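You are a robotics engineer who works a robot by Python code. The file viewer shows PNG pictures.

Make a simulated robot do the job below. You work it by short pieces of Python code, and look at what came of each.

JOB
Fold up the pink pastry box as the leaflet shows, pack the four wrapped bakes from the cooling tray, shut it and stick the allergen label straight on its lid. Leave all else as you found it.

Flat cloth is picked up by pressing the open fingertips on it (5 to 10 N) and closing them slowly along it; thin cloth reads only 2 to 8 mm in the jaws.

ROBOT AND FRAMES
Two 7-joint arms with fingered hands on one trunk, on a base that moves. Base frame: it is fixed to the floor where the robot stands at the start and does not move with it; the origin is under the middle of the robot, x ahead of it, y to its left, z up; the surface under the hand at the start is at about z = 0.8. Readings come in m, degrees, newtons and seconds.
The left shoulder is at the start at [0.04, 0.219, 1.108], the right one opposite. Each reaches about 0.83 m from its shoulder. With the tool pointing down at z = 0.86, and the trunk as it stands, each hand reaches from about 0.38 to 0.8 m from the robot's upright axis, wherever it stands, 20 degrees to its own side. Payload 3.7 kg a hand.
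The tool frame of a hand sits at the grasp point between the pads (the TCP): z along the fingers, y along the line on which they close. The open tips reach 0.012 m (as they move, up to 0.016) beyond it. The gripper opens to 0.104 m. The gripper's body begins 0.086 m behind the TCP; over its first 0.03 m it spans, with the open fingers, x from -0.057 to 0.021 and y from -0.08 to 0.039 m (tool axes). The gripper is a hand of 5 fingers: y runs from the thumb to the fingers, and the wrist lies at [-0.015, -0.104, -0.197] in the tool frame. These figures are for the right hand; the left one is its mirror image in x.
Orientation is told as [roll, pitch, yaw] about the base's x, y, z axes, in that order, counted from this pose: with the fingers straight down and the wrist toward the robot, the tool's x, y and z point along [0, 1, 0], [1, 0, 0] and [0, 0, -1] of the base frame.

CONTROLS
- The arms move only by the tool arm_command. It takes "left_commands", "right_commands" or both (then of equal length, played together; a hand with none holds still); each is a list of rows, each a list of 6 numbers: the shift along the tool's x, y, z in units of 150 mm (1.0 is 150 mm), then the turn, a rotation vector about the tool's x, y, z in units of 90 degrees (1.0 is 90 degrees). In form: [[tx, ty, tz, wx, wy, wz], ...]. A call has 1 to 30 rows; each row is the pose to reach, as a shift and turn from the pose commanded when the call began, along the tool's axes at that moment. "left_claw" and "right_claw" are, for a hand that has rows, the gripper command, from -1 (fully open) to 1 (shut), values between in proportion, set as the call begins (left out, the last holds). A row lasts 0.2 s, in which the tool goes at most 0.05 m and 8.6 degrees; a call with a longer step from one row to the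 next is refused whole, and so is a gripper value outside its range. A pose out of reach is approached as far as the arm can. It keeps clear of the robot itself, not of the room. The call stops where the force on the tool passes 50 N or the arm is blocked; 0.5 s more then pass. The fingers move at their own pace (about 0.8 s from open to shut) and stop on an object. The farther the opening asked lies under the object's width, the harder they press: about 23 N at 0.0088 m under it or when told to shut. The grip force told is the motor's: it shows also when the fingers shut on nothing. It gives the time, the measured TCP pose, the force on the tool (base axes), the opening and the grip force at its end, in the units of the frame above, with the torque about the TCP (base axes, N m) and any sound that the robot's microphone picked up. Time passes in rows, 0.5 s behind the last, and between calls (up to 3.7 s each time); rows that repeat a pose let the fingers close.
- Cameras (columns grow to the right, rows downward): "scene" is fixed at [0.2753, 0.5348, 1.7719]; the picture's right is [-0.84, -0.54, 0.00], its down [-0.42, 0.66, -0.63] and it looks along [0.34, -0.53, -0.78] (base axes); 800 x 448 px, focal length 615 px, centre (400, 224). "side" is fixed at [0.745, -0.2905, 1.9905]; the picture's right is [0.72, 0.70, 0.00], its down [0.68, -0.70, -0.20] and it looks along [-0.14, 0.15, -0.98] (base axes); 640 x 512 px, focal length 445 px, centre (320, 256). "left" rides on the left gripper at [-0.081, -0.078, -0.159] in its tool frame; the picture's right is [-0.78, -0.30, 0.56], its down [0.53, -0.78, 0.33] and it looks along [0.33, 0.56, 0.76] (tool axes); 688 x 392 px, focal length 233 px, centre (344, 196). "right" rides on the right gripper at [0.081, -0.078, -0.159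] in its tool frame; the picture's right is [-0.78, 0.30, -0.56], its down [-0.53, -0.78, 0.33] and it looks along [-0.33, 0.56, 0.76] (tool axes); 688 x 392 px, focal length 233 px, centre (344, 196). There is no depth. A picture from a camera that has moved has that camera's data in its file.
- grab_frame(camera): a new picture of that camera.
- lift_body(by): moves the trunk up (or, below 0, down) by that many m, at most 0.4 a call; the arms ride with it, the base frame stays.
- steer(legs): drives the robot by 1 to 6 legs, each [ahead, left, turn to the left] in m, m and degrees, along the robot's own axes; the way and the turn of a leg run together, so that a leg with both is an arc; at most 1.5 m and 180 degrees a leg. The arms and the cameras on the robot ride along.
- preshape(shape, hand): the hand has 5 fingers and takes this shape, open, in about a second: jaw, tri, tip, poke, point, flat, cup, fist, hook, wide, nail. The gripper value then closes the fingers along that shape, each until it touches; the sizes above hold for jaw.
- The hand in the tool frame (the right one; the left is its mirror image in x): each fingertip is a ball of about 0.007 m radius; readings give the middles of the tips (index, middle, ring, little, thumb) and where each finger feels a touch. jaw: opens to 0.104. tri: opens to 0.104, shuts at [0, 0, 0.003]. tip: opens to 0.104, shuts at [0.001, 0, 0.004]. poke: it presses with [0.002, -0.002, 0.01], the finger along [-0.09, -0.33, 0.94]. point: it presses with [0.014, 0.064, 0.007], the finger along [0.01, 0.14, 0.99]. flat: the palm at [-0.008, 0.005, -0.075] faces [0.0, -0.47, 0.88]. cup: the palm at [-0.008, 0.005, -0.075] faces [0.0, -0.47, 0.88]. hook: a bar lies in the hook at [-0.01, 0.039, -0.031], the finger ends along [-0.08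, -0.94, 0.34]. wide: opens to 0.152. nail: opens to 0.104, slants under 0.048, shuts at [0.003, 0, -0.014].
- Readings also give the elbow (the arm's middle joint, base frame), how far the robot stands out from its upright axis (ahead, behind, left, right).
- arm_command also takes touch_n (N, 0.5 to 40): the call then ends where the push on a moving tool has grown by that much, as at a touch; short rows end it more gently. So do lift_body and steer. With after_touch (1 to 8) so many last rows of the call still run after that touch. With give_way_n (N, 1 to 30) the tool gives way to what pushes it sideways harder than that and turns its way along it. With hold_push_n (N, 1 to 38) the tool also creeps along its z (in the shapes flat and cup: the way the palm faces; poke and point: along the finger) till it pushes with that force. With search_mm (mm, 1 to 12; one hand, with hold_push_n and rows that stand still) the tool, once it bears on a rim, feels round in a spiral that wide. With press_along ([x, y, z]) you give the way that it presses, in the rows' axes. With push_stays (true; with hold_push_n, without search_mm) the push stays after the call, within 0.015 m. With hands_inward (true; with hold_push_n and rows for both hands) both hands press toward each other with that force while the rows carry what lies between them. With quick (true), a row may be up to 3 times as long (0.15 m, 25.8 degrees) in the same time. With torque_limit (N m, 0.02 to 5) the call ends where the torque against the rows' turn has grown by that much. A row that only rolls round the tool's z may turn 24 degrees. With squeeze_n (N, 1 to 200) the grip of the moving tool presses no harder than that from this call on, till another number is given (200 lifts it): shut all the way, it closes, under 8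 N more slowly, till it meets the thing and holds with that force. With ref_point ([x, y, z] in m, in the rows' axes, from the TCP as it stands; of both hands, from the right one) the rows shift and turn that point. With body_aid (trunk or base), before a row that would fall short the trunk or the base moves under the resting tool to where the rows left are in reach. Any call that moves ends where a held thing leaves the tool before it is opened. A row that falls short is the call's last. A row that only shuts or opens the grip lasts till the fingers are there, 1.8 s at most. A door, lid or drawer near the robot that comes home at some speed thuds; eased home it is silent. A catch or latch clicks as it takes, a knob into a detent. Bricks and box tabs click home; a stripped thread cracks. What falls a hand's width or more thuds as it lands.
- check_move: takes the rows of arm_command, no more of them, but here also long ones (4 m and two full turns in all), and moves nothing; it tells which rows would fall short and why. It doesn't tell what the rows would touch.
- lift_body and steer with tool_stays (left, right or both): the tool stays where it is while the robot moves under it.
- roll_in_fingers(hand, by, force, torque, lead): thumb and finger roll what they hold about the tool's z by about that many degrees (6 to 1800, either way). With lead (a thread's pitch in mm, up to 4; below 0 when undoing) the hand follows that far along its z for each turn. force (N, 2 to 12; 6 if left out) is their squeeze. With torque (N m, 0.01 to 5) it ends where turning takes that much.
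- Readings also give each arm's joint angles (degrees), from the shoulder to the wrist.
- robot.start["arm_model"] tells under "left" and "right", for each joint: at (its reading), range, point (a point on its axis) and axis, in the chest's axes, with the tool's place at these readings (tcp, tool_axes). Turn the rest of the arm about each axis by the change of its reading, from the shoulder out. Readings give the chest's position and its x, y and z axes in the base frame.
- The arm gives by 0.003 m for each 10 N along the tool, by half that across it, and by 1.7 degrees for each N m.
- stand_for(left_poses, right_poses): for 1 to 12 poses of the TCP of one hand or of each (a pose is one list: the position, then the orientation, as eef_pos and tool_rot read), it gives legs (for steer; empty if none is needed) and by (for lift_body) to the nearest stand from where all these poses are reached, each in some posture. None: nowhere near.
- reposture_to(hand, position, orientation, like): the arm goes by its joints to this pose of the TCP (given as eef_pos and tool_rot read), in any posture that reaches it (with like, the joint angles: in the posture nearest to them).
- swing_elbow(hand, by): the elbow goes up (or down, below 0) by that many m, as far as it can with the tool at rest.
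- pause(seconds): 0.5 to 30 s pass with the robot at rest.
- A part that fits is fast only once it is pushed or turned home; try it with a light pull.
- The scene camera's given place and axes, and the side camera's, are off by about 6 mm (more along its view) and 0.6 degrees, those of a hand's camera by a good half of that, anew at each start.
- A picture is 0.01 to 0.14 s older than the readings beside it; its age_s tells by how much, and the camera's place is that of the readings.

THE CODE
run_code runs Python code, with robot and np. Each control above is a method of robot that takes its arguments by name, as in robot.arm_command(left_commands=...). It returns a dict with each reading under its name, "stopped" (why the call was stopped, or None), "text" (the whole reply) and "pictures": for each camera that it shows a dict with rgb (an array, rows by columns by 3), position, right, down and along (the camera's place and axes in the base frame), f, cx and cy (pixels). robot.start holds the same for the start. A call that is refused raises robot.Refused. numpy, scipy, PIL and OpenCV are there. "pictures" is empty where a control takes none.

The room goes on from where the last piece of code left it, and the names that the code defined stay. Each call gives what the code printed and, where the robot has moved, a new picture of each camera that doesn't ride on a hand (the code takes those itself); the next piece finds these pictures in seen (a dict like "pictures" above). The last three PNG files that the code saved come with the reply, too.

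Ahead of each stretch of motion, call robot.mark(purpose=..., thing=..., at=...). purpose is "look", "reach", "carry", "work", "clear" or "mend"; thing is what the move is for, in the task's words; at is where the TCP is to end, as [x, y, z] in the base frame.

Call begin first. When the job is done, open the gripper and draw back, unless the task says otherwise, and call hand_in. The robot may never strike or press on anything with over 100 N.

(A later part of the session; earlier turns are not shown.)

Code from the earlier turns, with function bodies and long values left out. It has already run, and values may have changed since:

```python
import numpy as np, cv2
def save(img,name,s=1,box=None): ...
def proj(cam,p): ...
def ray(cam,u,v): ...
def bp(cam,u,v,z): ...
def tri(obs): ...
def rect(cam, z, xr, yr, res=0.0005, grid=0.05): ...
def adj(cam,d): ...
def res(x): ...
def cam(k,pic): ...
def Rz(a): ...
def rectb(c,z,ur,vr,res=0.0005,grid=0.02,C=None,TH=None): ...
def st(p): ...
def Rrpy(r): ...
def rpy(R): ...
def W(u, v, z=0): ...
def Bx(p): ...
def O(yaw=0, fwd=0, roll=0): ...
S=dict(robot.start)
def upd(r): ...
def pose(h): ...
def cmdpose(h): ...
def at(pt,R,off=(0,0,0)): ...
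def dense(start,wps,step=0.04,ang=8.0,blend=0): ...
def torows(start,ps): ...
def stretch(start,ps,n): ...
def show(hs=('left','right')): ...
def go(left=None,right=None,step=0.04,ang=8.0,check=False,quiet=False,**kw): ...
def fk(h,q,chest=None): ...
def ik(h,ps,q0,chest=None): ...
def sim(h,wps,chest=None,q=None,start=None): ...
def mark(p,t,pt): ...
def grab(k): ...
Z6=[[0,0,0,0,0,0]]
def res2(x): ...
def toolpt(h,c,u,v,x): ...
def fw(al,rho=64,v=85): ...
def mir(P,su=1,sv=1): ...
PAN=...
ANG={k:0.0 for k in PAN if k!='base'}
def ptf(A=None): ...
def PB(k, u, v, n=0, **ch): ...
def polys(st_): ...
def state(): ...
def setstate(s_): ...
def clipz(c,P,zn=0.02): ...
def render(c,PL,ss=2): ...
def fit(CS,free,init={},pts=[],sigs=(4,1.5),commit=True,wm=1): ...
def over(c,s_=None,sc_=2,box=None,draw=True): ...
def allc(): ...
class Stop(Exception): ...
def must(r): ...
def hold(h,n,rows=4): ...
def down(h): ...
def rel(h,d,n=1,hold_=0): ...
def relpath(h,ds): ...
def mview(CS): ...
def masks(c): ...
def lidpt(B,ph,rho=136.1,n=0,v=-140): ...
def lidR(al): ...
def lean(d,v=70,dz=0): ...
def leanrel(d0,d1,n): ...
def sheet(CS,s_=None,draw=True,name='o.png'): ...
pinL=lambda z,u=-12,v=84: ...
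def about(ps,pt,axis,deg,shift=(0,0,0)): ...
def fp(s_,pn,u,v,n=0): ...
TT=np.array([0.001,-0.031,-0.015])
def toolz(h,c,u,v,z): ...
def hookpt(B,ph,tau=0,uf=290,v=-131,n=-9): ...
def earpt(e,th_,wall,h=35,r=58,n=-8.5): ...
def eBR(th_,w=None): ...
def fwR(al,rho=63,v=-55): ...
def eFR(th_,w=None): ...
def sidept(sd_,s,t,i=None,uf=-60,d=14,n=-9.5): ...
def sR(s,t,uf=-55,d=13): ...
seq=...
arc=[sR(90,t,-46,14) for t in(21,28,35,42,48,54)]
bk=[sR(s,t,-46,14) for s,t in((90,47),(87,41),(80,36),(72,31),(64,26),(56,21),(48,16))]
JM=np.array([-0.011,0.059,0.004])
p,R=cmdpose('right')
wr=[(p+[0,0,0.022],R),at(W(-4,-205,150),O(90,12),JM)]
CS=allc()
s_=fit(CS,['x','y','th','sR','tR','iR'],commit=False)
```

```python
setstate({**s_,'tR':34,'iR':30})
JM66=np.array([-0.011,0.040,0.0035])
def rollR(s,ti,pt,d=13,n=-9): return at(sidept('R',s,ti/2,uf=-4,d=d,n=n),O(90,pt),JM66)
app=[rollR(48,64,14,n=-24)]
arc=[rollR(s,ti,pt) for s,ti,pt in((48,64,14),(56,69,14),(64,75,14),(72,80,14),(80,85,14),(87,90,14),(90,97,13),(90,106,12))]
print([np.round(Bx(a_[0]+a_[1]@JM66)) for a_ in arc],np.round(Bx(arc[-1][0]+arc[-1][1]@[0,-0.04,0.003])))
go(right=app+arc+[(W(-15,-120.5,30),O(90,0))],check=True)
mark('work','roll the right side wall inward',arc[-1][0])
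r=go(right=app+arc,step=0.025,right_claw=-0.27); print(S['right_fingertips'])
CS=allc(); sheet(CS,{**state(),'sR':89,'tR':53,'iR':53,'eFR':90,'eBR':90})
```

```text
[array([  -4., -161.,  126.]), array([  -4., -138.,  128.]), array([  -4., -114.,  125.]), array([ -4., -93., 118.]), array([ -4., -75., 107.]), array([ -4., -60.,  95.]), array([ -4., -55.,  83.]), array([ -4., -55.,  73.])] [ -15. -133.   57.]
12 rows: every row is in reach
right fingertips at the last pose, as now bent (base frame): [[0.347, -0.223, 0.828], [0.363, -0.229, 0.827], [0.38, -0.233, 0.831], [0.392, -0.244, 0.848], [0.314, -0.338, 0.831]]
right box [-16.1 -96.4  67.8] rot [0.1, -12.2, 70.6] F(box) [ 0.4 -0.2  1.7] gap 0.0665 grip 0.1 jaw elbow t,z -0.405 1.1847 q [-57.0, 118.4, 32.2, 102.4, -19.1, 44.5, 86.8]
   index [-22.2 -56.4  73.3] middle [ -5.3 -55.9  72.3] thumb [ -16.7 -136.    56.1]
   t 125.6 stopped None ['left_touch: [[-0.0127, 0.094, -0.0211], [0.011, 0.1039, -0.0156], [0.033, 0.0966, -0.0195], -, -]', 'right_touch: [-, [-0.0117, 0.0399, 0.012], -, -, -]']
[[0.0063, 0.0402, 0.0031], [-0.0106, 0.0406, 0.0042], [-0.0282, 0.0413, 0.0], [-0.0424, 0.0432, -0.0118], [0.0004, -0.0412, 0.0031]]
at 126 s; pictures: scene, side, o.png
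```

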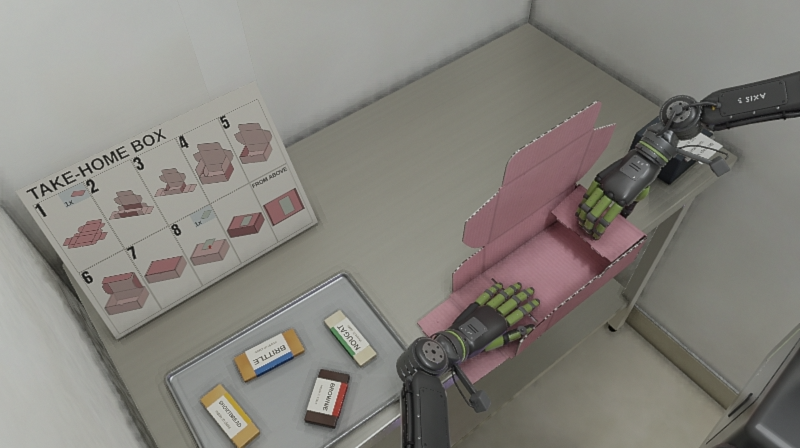

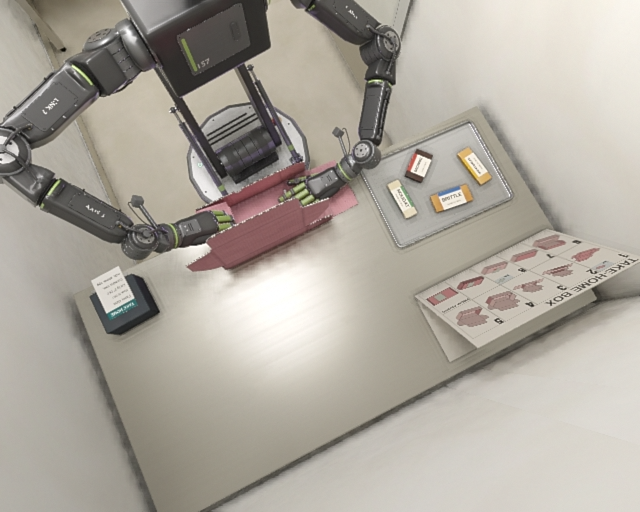

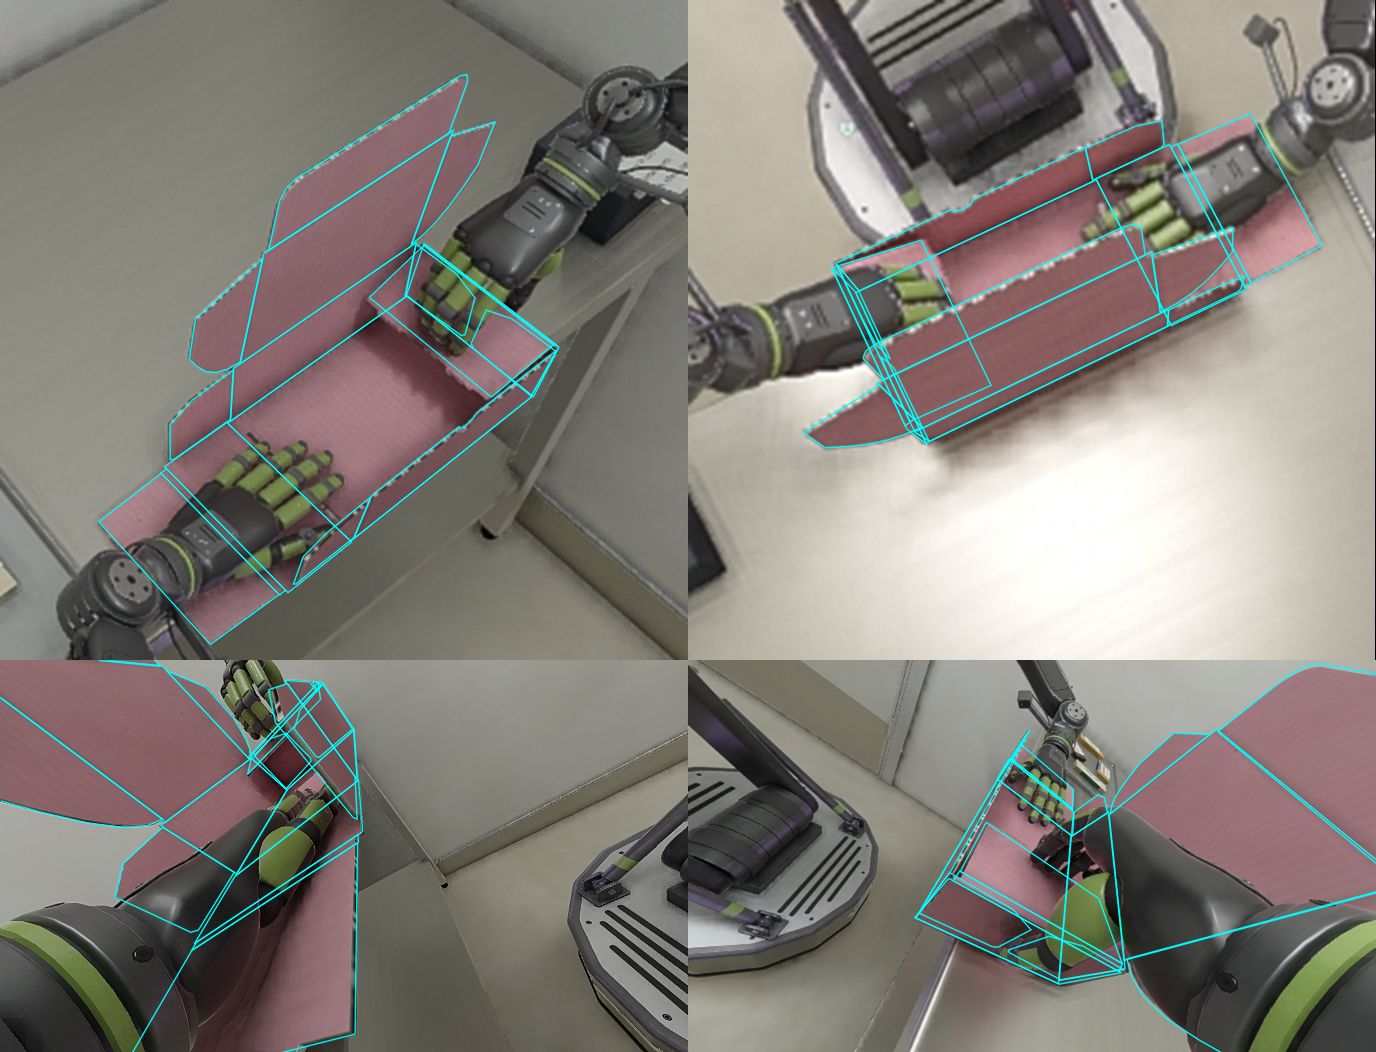

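```python
def claw(g): return 1-2*g/104
mark('work','roll the right side wall inward',W(-15,-120.5,33))
wB=[(W(-15,-101,59),O(90,10)),(W(-15,-104.5,52),O(90,7)),(W(-15,-107.5,46),O(90,5))]
r=must(go(right=wB,step=0.012,right_claw=claw(56)))
if np.linalg.norm(S['right_contact_force'])<8:
    wC=[(W(-15,-113,40),O(90,3)),(W(-15,-117.5,35),O(90,1)),(W(-15,-120.5,32),O(90,0))]
    r=go(right=wC,step=0.012,right_claw=claw(37))
CS=allc(); sheet(CS,{**state(),'sR':89,'tR':85,'iR':80,'eFR':90,'eBR':90},draw=False); save(over(CS['scene'],None,7,(540,160,670,290),False),'a.png')
```

```text
right box [ -13.6 -108.4   46.4] rot [-0.1, -4.8, 71.3] F(box) [0.  2.4 1.6] gap 0.0569 grip 0.1 jaw elbow t,z -0.39 1.1962 q [-55.8, 122.9, 28.0, 102.4, -23.3, 41.5, 89.7]
   index [-20.3 -72.6  45.2] middle [ -2.7 -72.   44.7] thumb [ -13.9 -144.4   41.4]
   t 126.7 stopped None ['left_touch: [[-0.0105, 0.0938, -0.0204], [0.0112, 0.104, -0.0154], [0.033, 0.0947, -0.0188], -, -]', 'right_touch: [[0.0061, 0.0323, 0.0078], [-0.0116, 0.0329, 0.0097], -, -, -]']
right box [ -14.9 -119.4   32.9] rot [0.1, 0.2, 70.9] F(box) [1.9 1.6 0.8] gap 0.0481 grip 5.0 jaw elbow t,z -0.381 1.2068 q [-54.6, 125.7, 24.4, 103.1, -26.0, 38.8, 92.3]
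   index [-20.5 -84.3  29.1] middle [ -3.7 -83.3  28. ] thumb [ -13.8 -144.4   31. ]
   t 127.8 stopped None ['left_touch: [[-0.0116, 0.0944, -0.0199], [0.0101, 0.1037, -0.0167], [0.0323, 0.096, -0.0203], -, -]', 'right_touch: [[0.0055, 0.0298, 0.0071], [-0.0103, 0.0299, 0.0061], [-0.0263, 0.0281, 0.0032], -, -]']
at 128 s; pictures: scene, side, o.png, a.png
```

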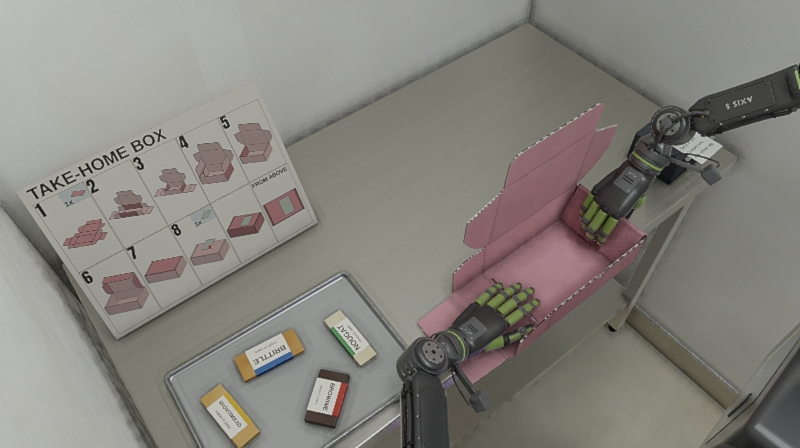

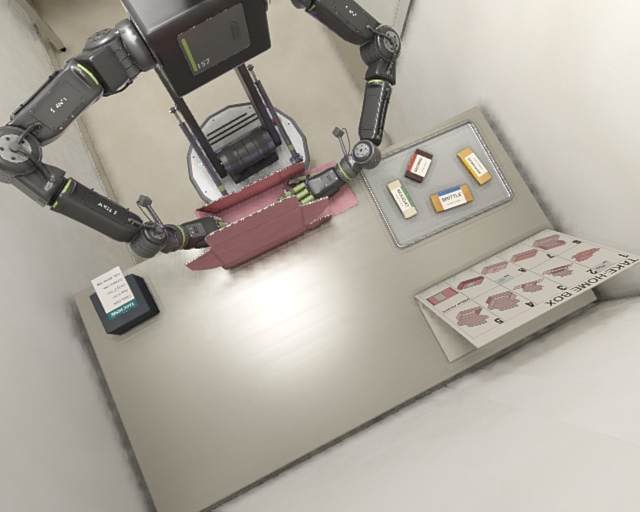

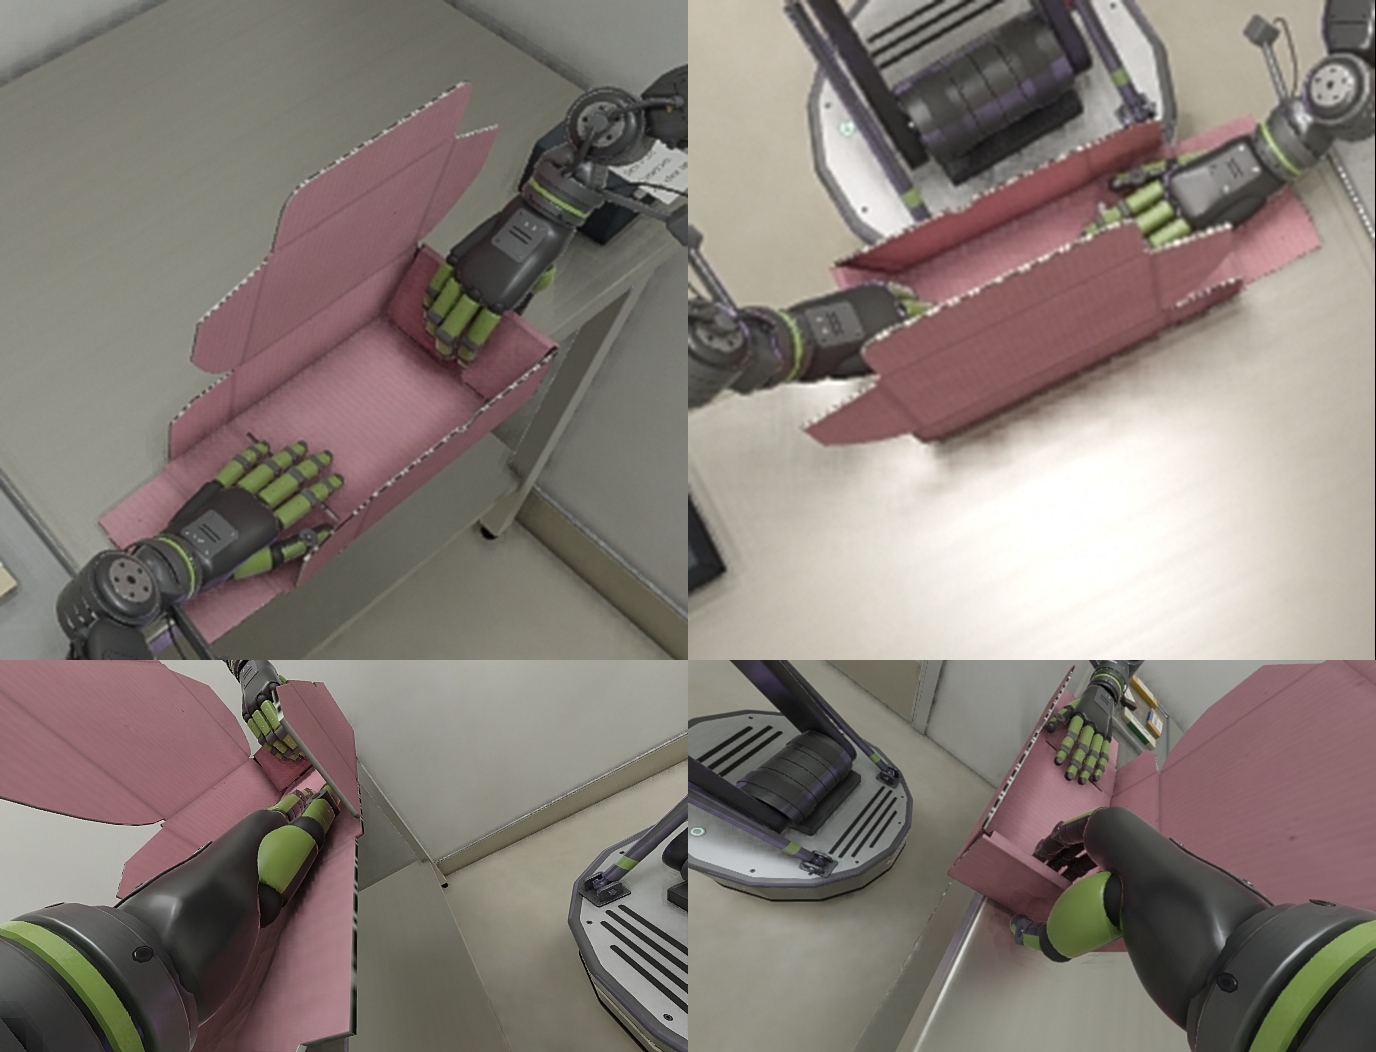

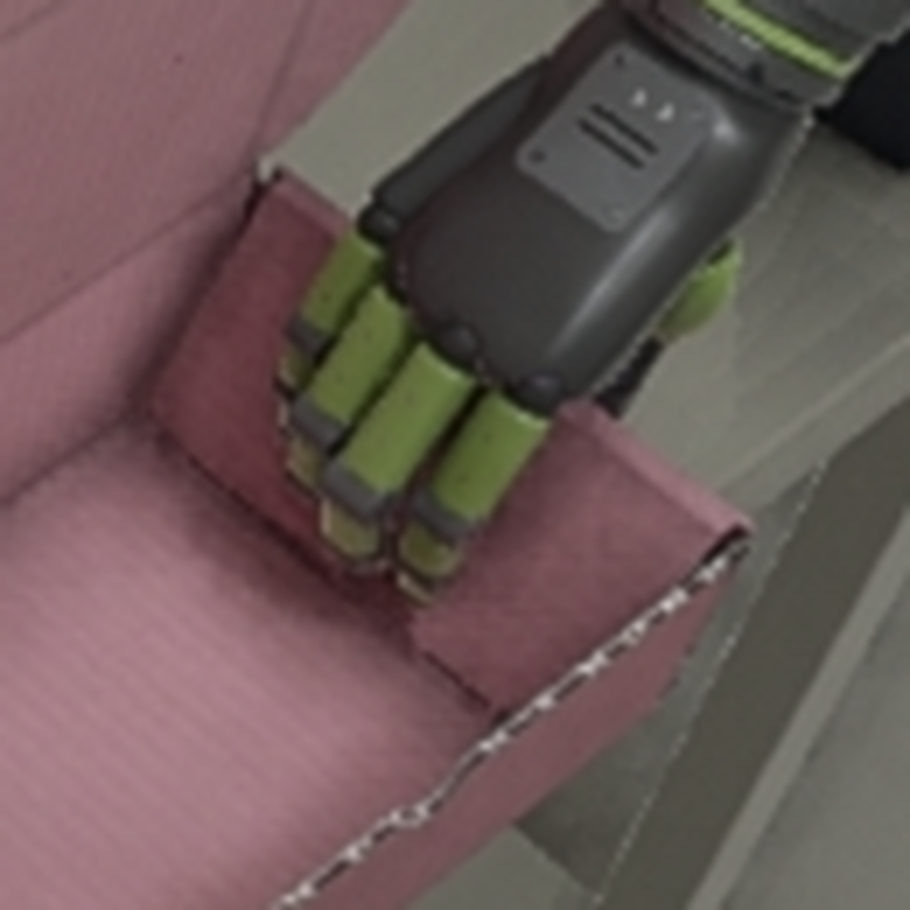

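```python
import inspect
CS=allc()
for k in CS: save(CS[k]['rgb'],k+'.png',2) if k in('right','side','scene') else None
show()
```

```text
left box [-23.5 171.5 -56.6] rot [0.1, -25.3, -105.5] F(box) [ 1.1 -1.4 26.6] gap 0.0 grip 0.0 flat elbow t,z 0.482 0.9301 q [45.7, 36.5, -66.2, 84.8, 116.7, -50.1, -76.8]
   index [-30.8  94.2   5.7] middle [-8.2 84.8  5.9] thumb [-62.5 139.1   9.9]
right box [ -14.9 -119.4   32.9] rot [0.1, 0.2, 70.9] F(box) [1.9 1.6 0.8] gap 0.0481 grip 5.0 jaw elbow t,z -0.381 1.2068 q [-54.6, 125.7, 24.4, 103.1, -26.0, 38.8, 92.3]
   index [-20.5 -84.3  29.1] middle [ -3.7 -83.3  28. ] thumb [ -13.8 -144.4   31. ]
   t 127.8 stopped None ['left_touch: [[-0.0116, 0.0944, -0.0199], [0.0101, 0.1037, -0.0167], [0.0323, 0.096, -0.0203], -, -]', 'right_touch: [[0.0055, 0.0298, 0.0071], [-0.0103, 0.0299, 0.0061], [-0.0263, 0.0281, 0.0032], -, -]']
at 128 s; pictures: scene.png, side.png, right.png
```

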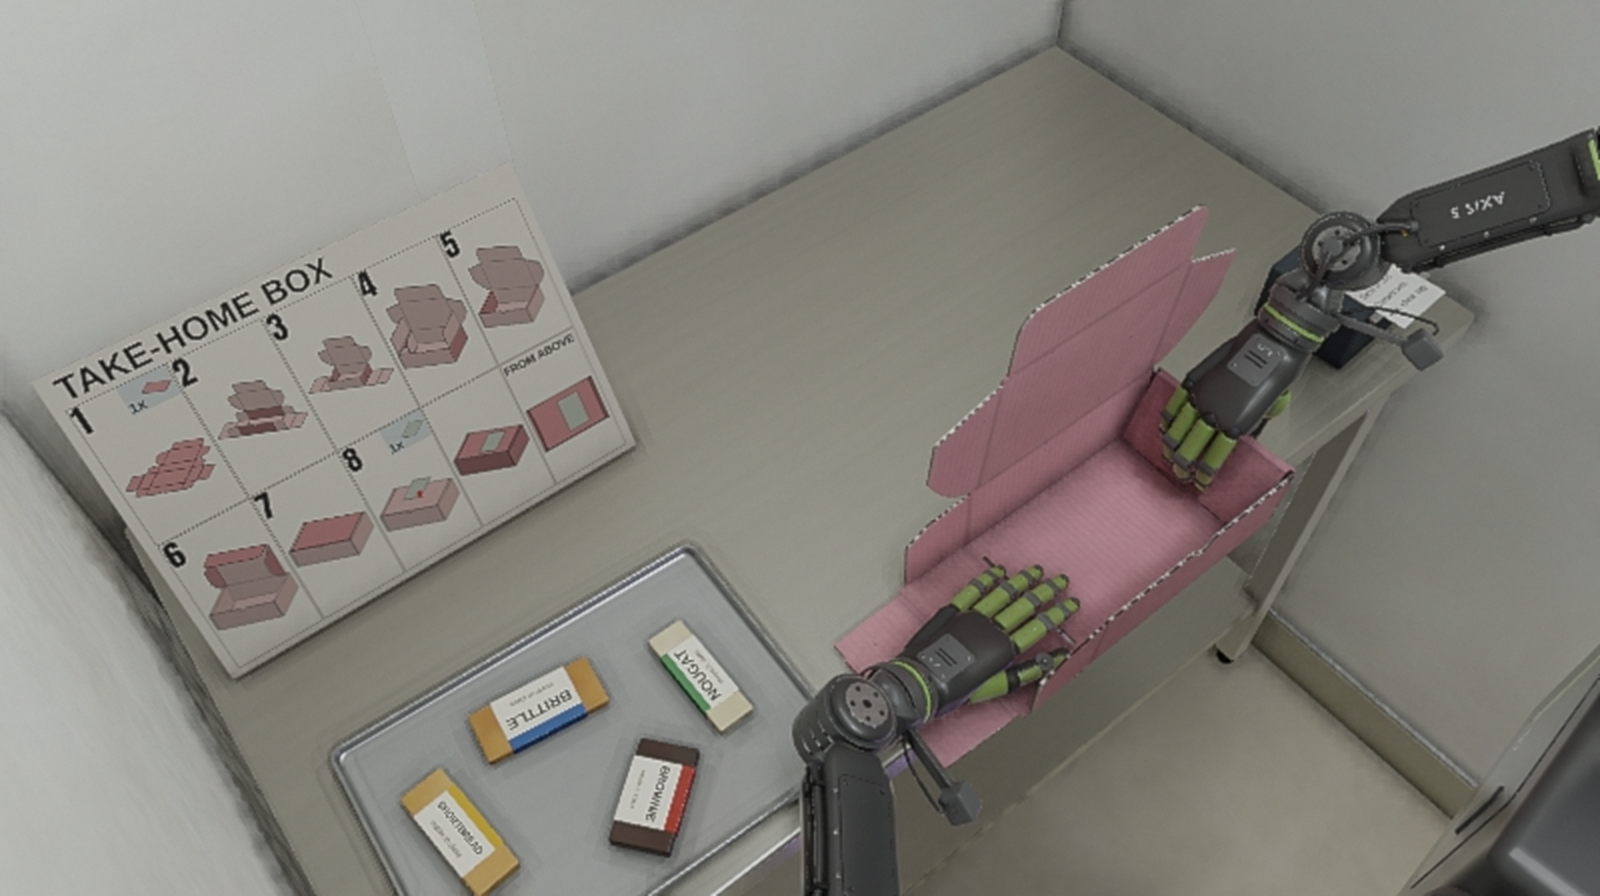

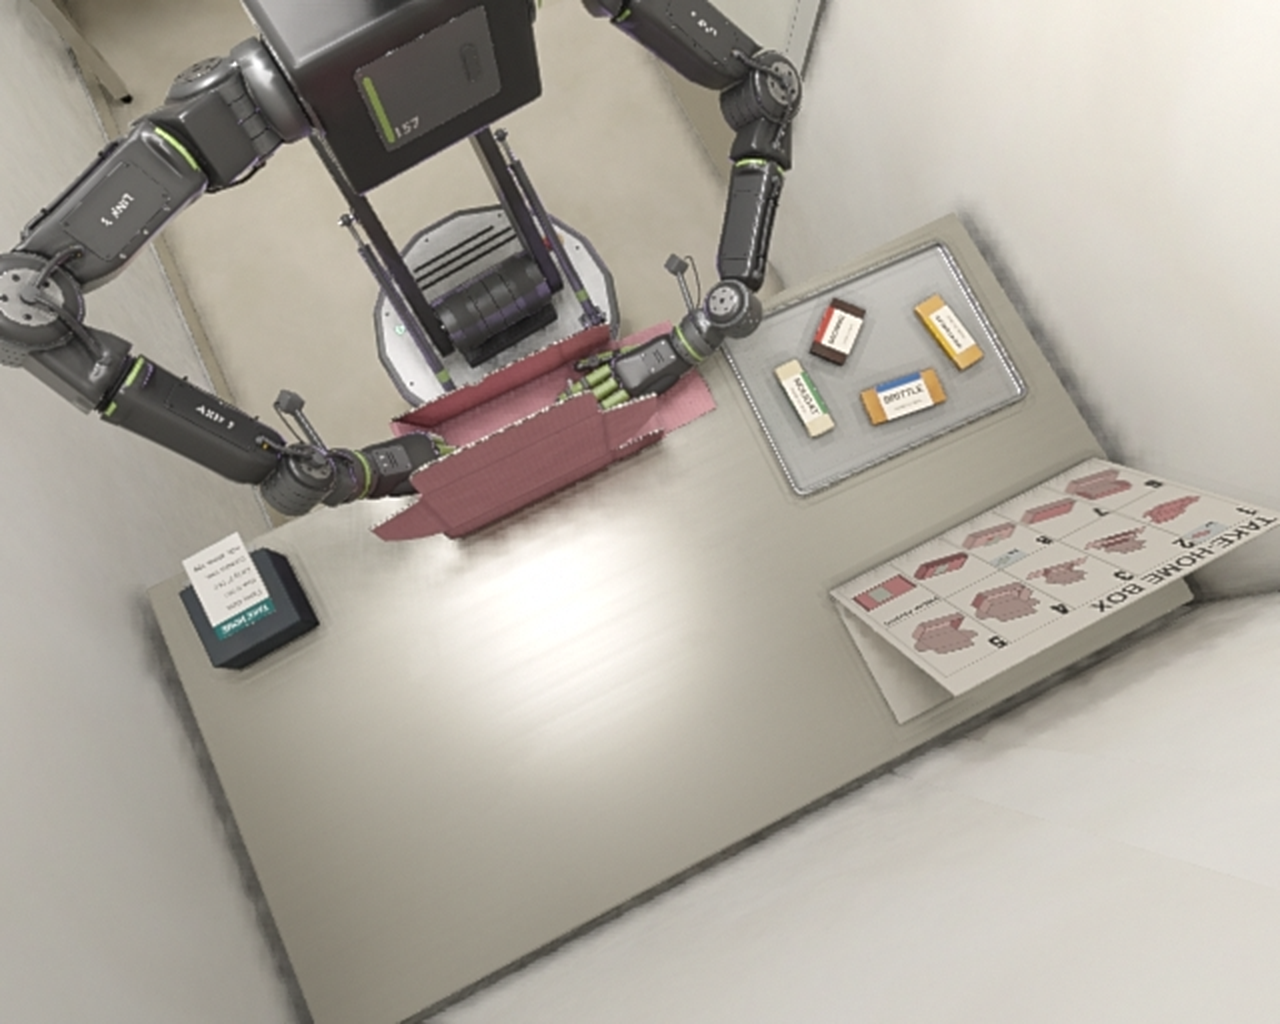

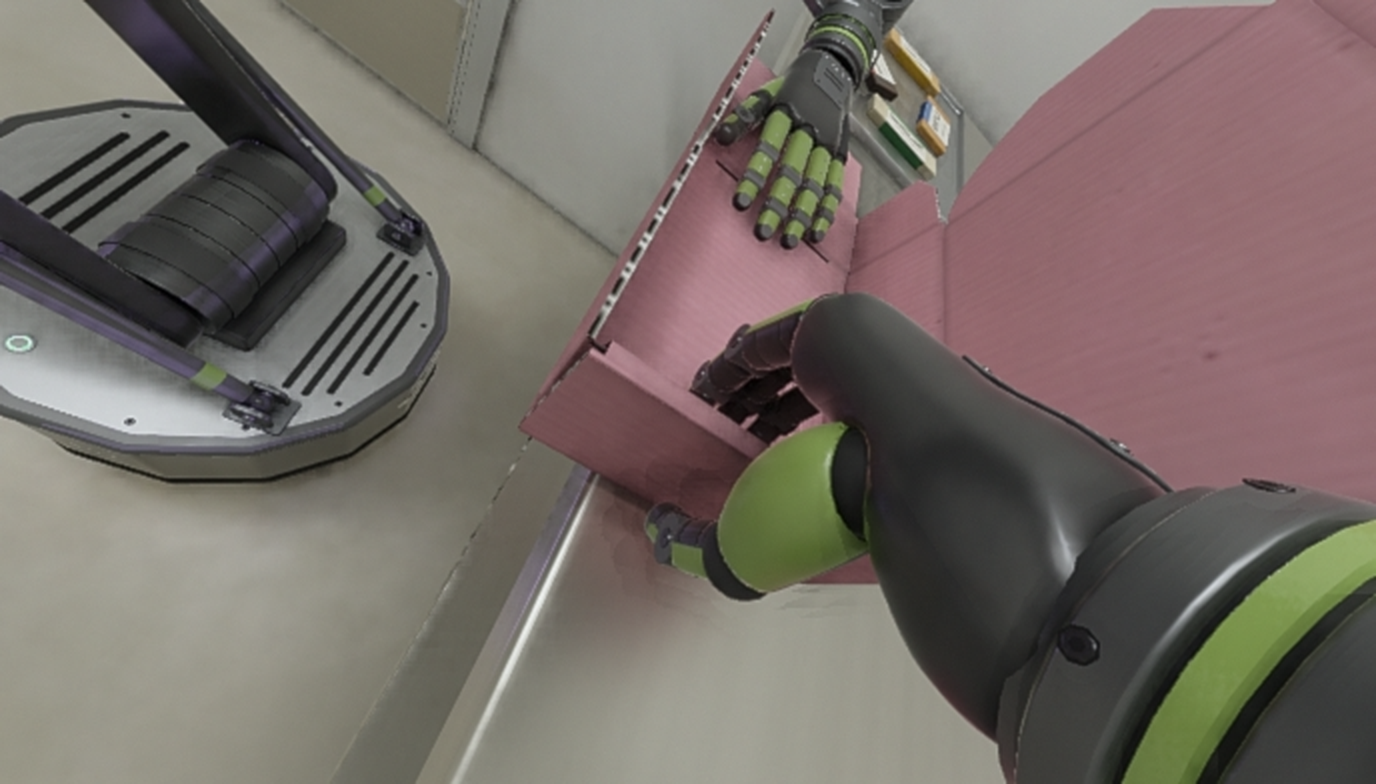

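```python
mark('work','pink pastry box: right side wall',pose('right')[0])
r=upd(robot.arm_command(right_commands=Z6*4,right_claw=1,squeeze_n=18))
print(r['text']); show()
CS=allc(); sheet(CS,None,False)
```

```text
clock: 131.4
left_eef_pos: [0.4223, -0.0006, 0.7455]
left_tool_rot: [0.2, -25.3, -105.7]
left_contact_force: [-1.0, -1.2, 26.5]
left_mean force: [-0.05, -1.01, 26.64]
left_still pressing with: 26
left_wrist_torque: [-2.06, 0.4, 0.01]
left_finger_gap: 0.096
left_finger_force: 0.0
left_shape: flat
left_fingertips: [[-0.0117, 0.096, -0.0246], [0.0114, 0.106, -0.0196], [0.032, 0.0976, -0.0245], [0.0546, 0.0748, -0.037], [-0.0408, 0.0554, -0.0474]]
left_touch: [[-0.0118, 0.0938, -0.0214], [0.0107, 0.1036, -0.0158], [0.0329, 0.0955, -0.0201], -, -]
left_joint angles: [45.7, 36.5, -66.2, 84.9, 116.7, -50.1, -76.9]
left_elbow: [0.3148, 0.3984, 0.9301]
right_eef_pos: [0.3354, -0.2782, 0.8344]
right_tool_rot: [0.1, 0.1, 70.9]
right_contact_force: [1.5, 2.2, -0.6]
right_mean force: [1.08, 2.13, -0.25]
right_wrist_torque: [0.04, -0.03, 0.02]
right_finger_gap: 0.0259
right_finger_force: 17.9
right_shape: jaw
right_fingertips: [[0.0058, 0.0245, 0.0036], [-0.0111, 0.0238, 0.0044], [-0.0271, 0.0236, -0.0001], [-0.0425, 0.021, -0.0124], [0.0006, -0.0103, 0.001]]
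right_touch: [[0.0063, 0.0186, 0.0062], [-0.0104, 0.0192, 0.0056], [-0.0264, 0.0181, 0.0013], -, [0.0012, -0.0055, 0.0008]]
right_joint angles: [-54.7, 125.8, 24.5, 103.0, -25.9, 38.9, 92.3]
right_elbow: [0.0883, -0.4384, 1.2068]
right joints allow a turn about the tool's z of: [160.0, -70.0]
trunk travel left (down, up): [-0.345, 0.126]
robot x, y, heading: [-0.0087, 0.0713, -13.2]
stands out: [0.506, 0.376, 0.47, 0.55]
chest position: [-0.008, 0.069, 1.1098]
chest axes: [[0.9737, -0.2277, 0.0007], [0.2277, 0.9737, 0.0003], [-0.0007, -0.0001, 1.0]]
left box [-23.7 171.3 -56.5] rot [0.2, -25.3, -105.7] F(box) [-0.6 -1.5 26.5] gap 0.096 grip 0.0 flat elbow t,z 0.482 0.9301 q [45.7, 36.5, -66.2, 84.9, 116.7, -50.1, -76.9]
   index [-31.   94.5   6.7] middle [-7.2 84.7  6.6] thumb [-62.8 139.1   9.9]
right box [ -15.1 -119.4   32.4] rot [0.1, 0.1, 70.9] F(box) [ 0.7  2.6 -0.6] gap 0.0259 grip 17.9 jaw elbow t,z -0.381 1.2068 q [-54.7, 125.8, 24.5, 103.0, -25.9, 38.9, 92.3]
   index [-20.9 -94.9  28.8] middle [ -4.  -95.7  27.9] thumb [ -15.7 -129.7   31.4]
   t 131.4 stopped None ['left_touch: [[-0.0118, 0.0938, -0.0214], [0.0107, 0.1036, -0.0158], [0.0329, 0.0955, -0.0201], -, -]', 'right_touch: [[0.0063, 0.0186, 0.0062], [-0.0104, 0.0192, 0.0056], [-0.0264, 0.0181, 0.0013], -, [0.0012, -0.0055, 0.0008]]']
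at 131 s; pictures: scene, side, o.png
```

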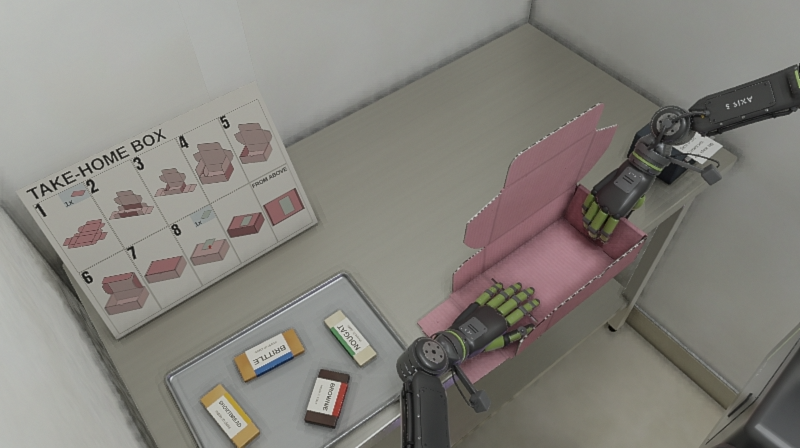

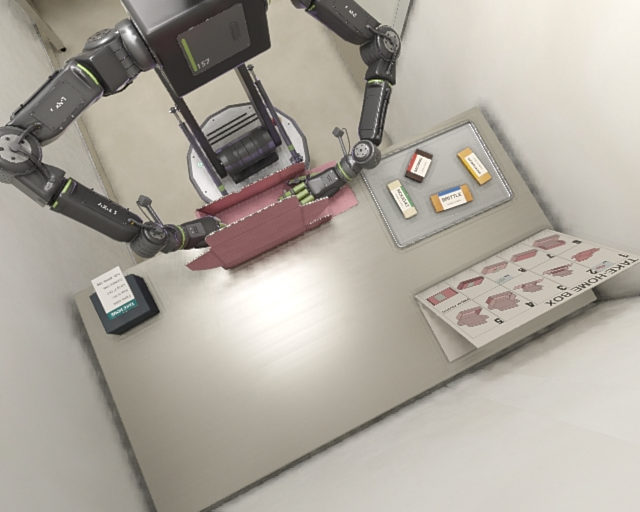

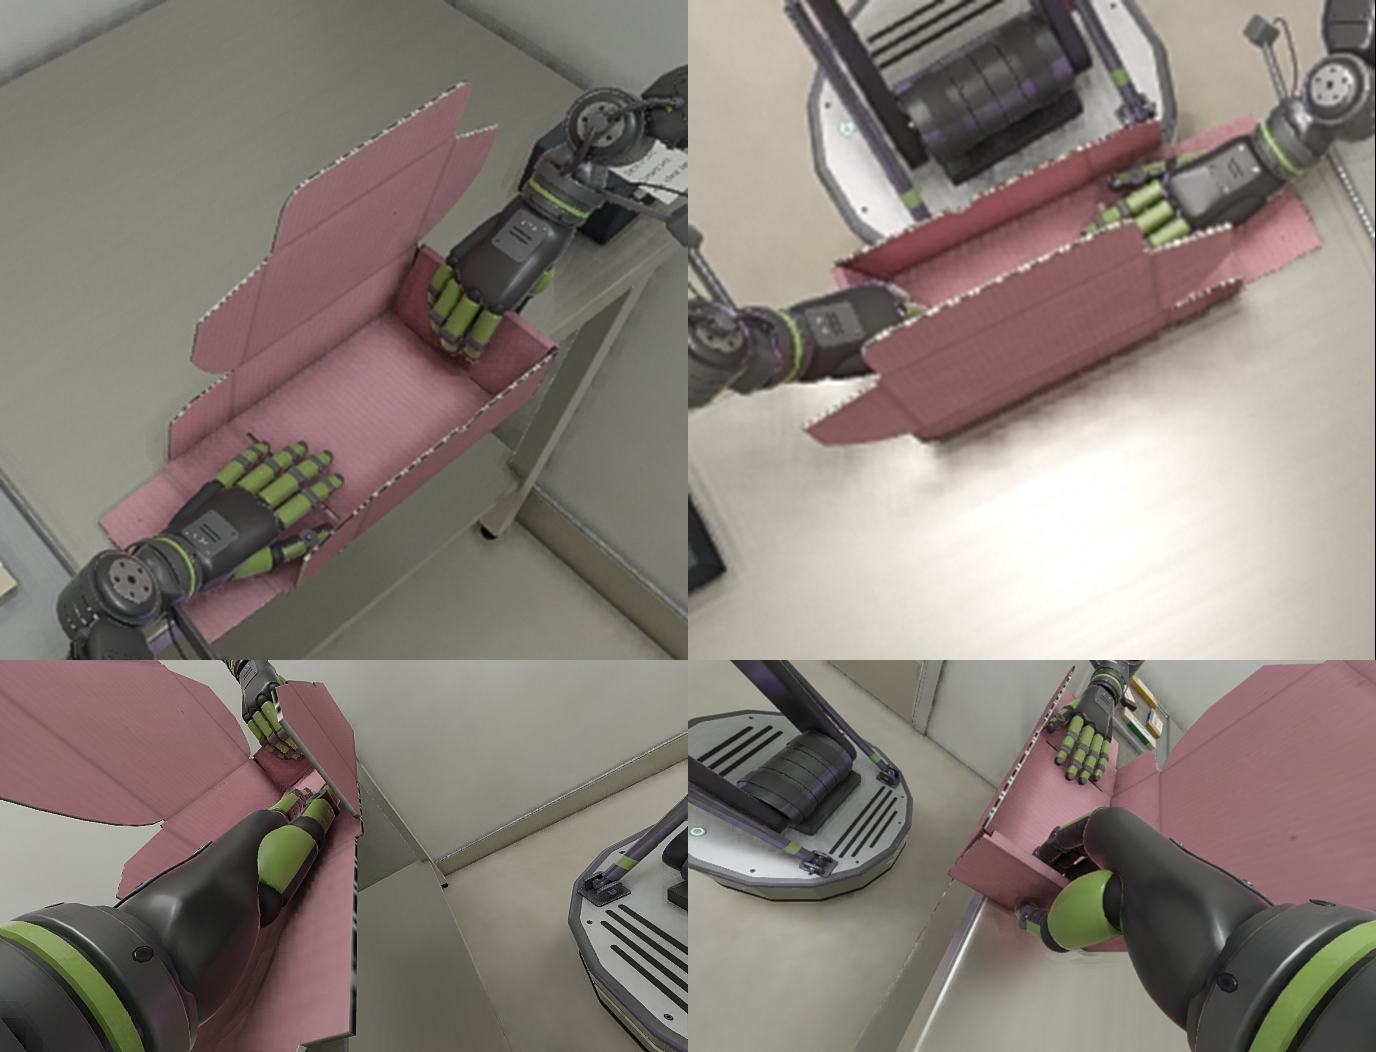

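```python
CS=allc()
save(CS['scene']['rgb'],'a.png',10,(560,170,660,290))
save(CS['left']['rgb'],'b.png',8,(220,40,350,170))
save(CS['right']['rgb'],'c.png',6,(240,140,440,300))
print(ANG)
```

```text
{'F': 88.44039747323332, 'B': 85.25001098525465, 'lid': 6.7539254399744255, 'tuck': 0.0, 'eFL': 0.0, 'eBL': 0.0, 'wL': 0.0, 'sL': 0.0, 'tL': 0.0, 'iL': 0.0, 'eFR': 85.0, 'eBR': 83.0, 'wR': 0.0, 'sR': 47.725098627247114, 'tR': 34.0, 'iR': 30.0}
at 131 s; pictures: a.png, b.png, c.png
```

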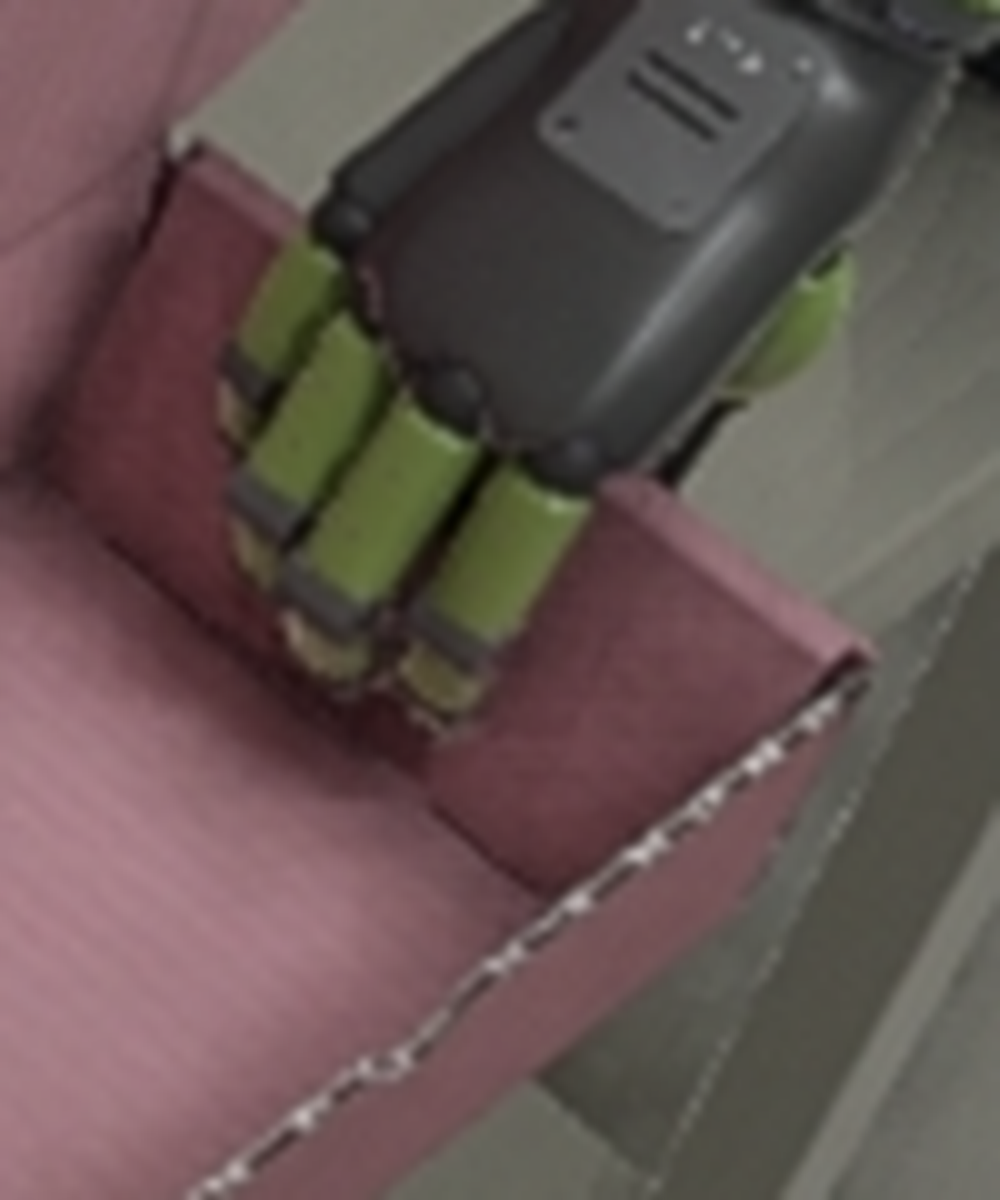

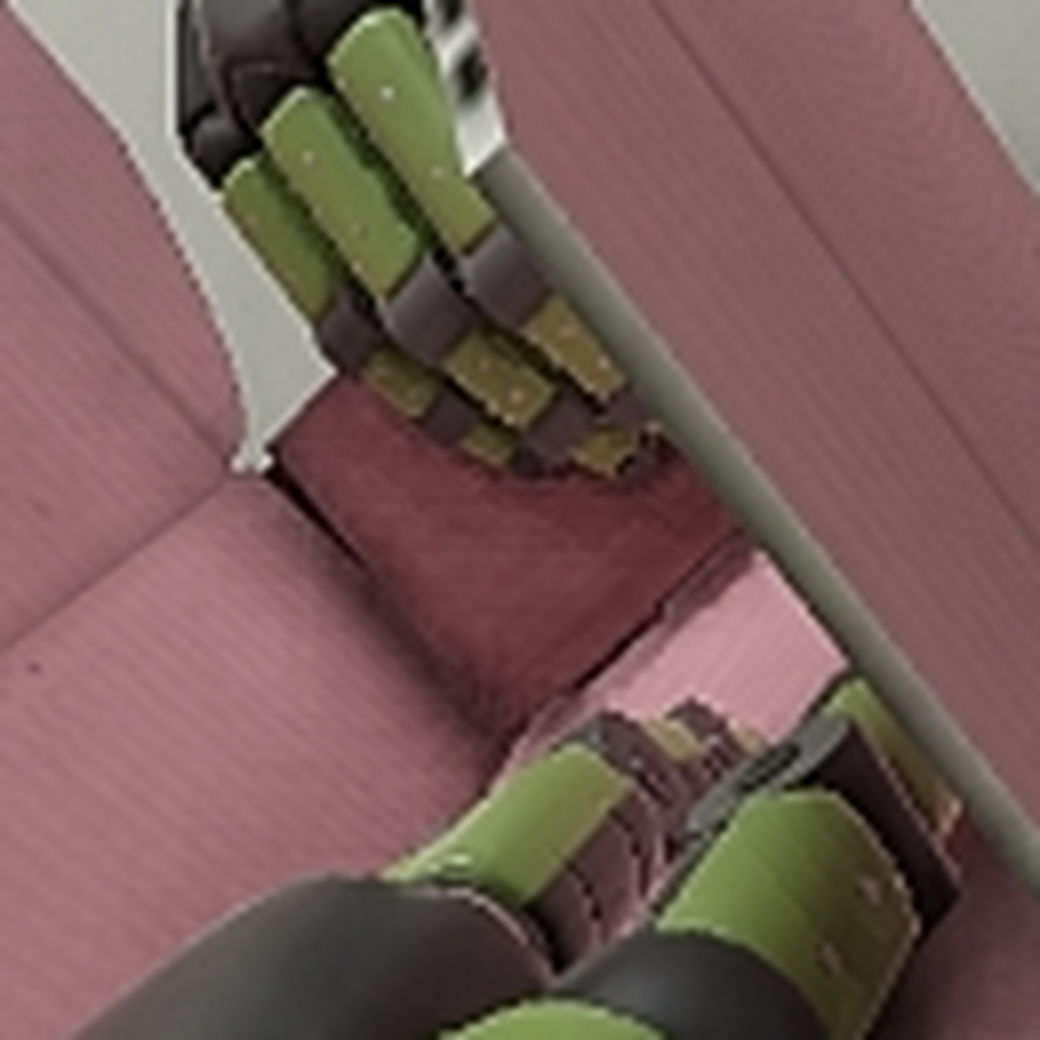

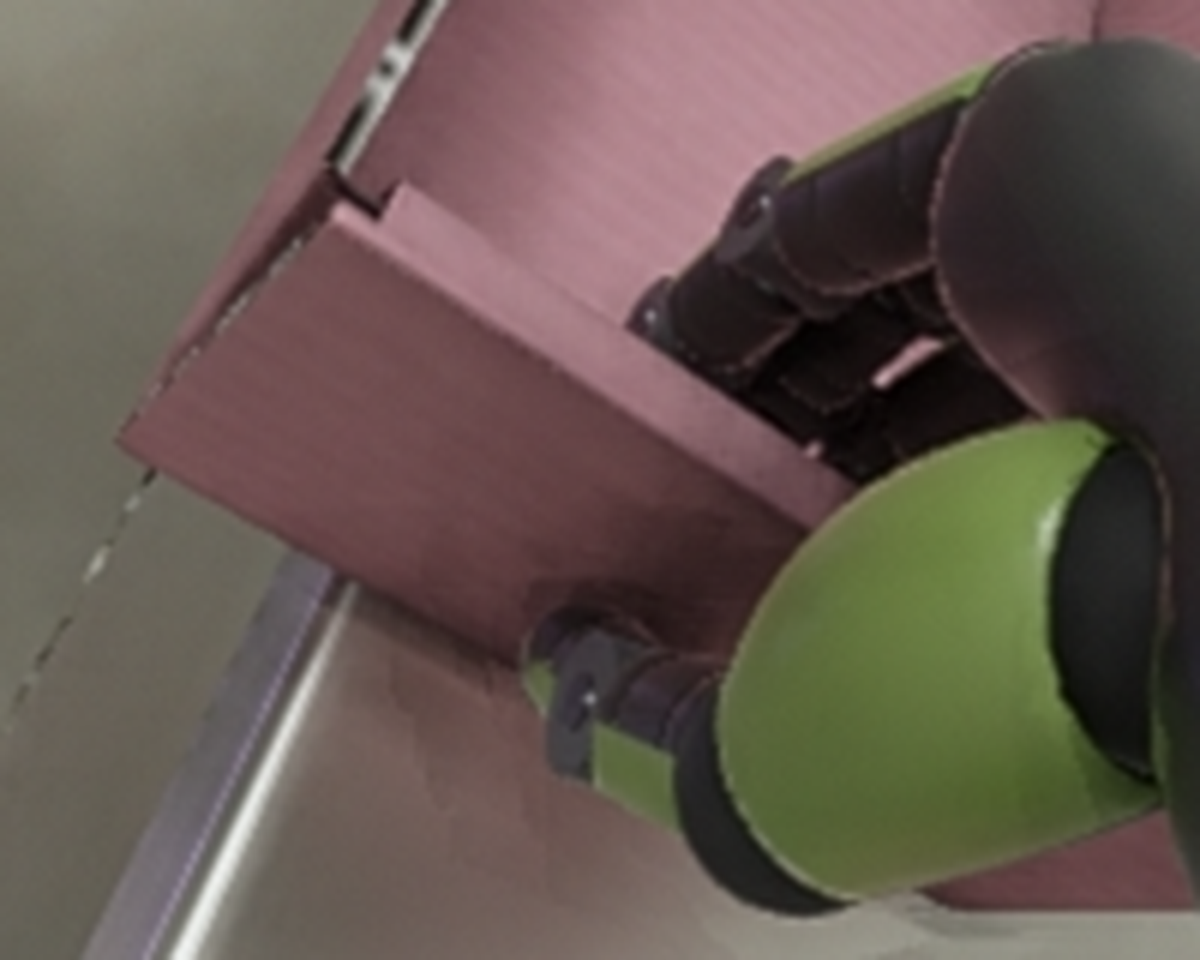

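```python
print({k:v for k,v in PAN.items() if k in('sR','tR','iR')})
print('strip outer front',Bx(tri([(CS['right'],296.2,173.8),(CS['scene'],647.5,235.7)])[0] if isinstance(tri([(CS['right'],296.2,173.8),(CS['scene'],647.5,235.7)]),tuple) else tri([(CS['right'],296.2,173.8),(CS['scene'],647.5,235.7)])))
for nm,(k,px,py) in dict(e1=('scene',570.5,224),e2=('scene',587,236),e3=('scene',603,250),e4=('scene',614,259),l1=('left',220+505/8,40+745/8),l2=('left',220+580/8,40+690/8),l3=('left',220+660/8,40+612/8),l4=('left',220+755/8,40+540/8)).items():
    print(nm,[np.round(Bx(bp(CS[k],px,py,z)),1) for z in(0.802,0.805)])
s=state(); s.update(sR=89,tR=88,iR=78,eFR=89,eBR=89)
sheet(CS,s,True)
```

```text
{'sR': ('base', ((0, -123.5), (-1, 0)), [(-80, -123.5), (80, -123.5), (80, -201), (-80, -201)]), 'tR': ('sR', ((0, -201), (-1, 0)), [(-77, -201), (77, -201), (77, -208), (-77, -208)]), 'iR': ('tR', ((0, -208), (-1, 0)), [(-76.5, -208), (76.5, -208), (73.5, -284), (-73.5, -284)])}
strip outer front [ -80.39979983 -123.35214236   78.67228351]
e1 [array([ 54.3, -94.3,   0. ]), array([ 53.1, -92.1,   3. ])]
e2 [array([ 13.8, -97.1,  -0. ]), array([ 12.8, -94.8,   3. ])]
e3 [array([-27.9, -95.3,   0. ]), array([-28.8, -93.1,   3. ])]
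e4 [array([-54.8, -95.3,   0. ]), array([-55.7, -93. ,   3. ])]
l1 [array([  87.3, -116.9,    0. ]), array([ 75.5, -91.9,   3. ])]
l2 [array([  57.3, -101.2,    0. ]), array([ 47.3, -77.2,   3. ])]
l3 [array([  34.2, -109.7,    0. ]), array([ 25.5, -85.2,   3. ])]
l4 [array([  2.7, -94.4,   0. ]), array([ -4.1, -70.8,   3. ])]
at 131 s; pictures: o.png
```

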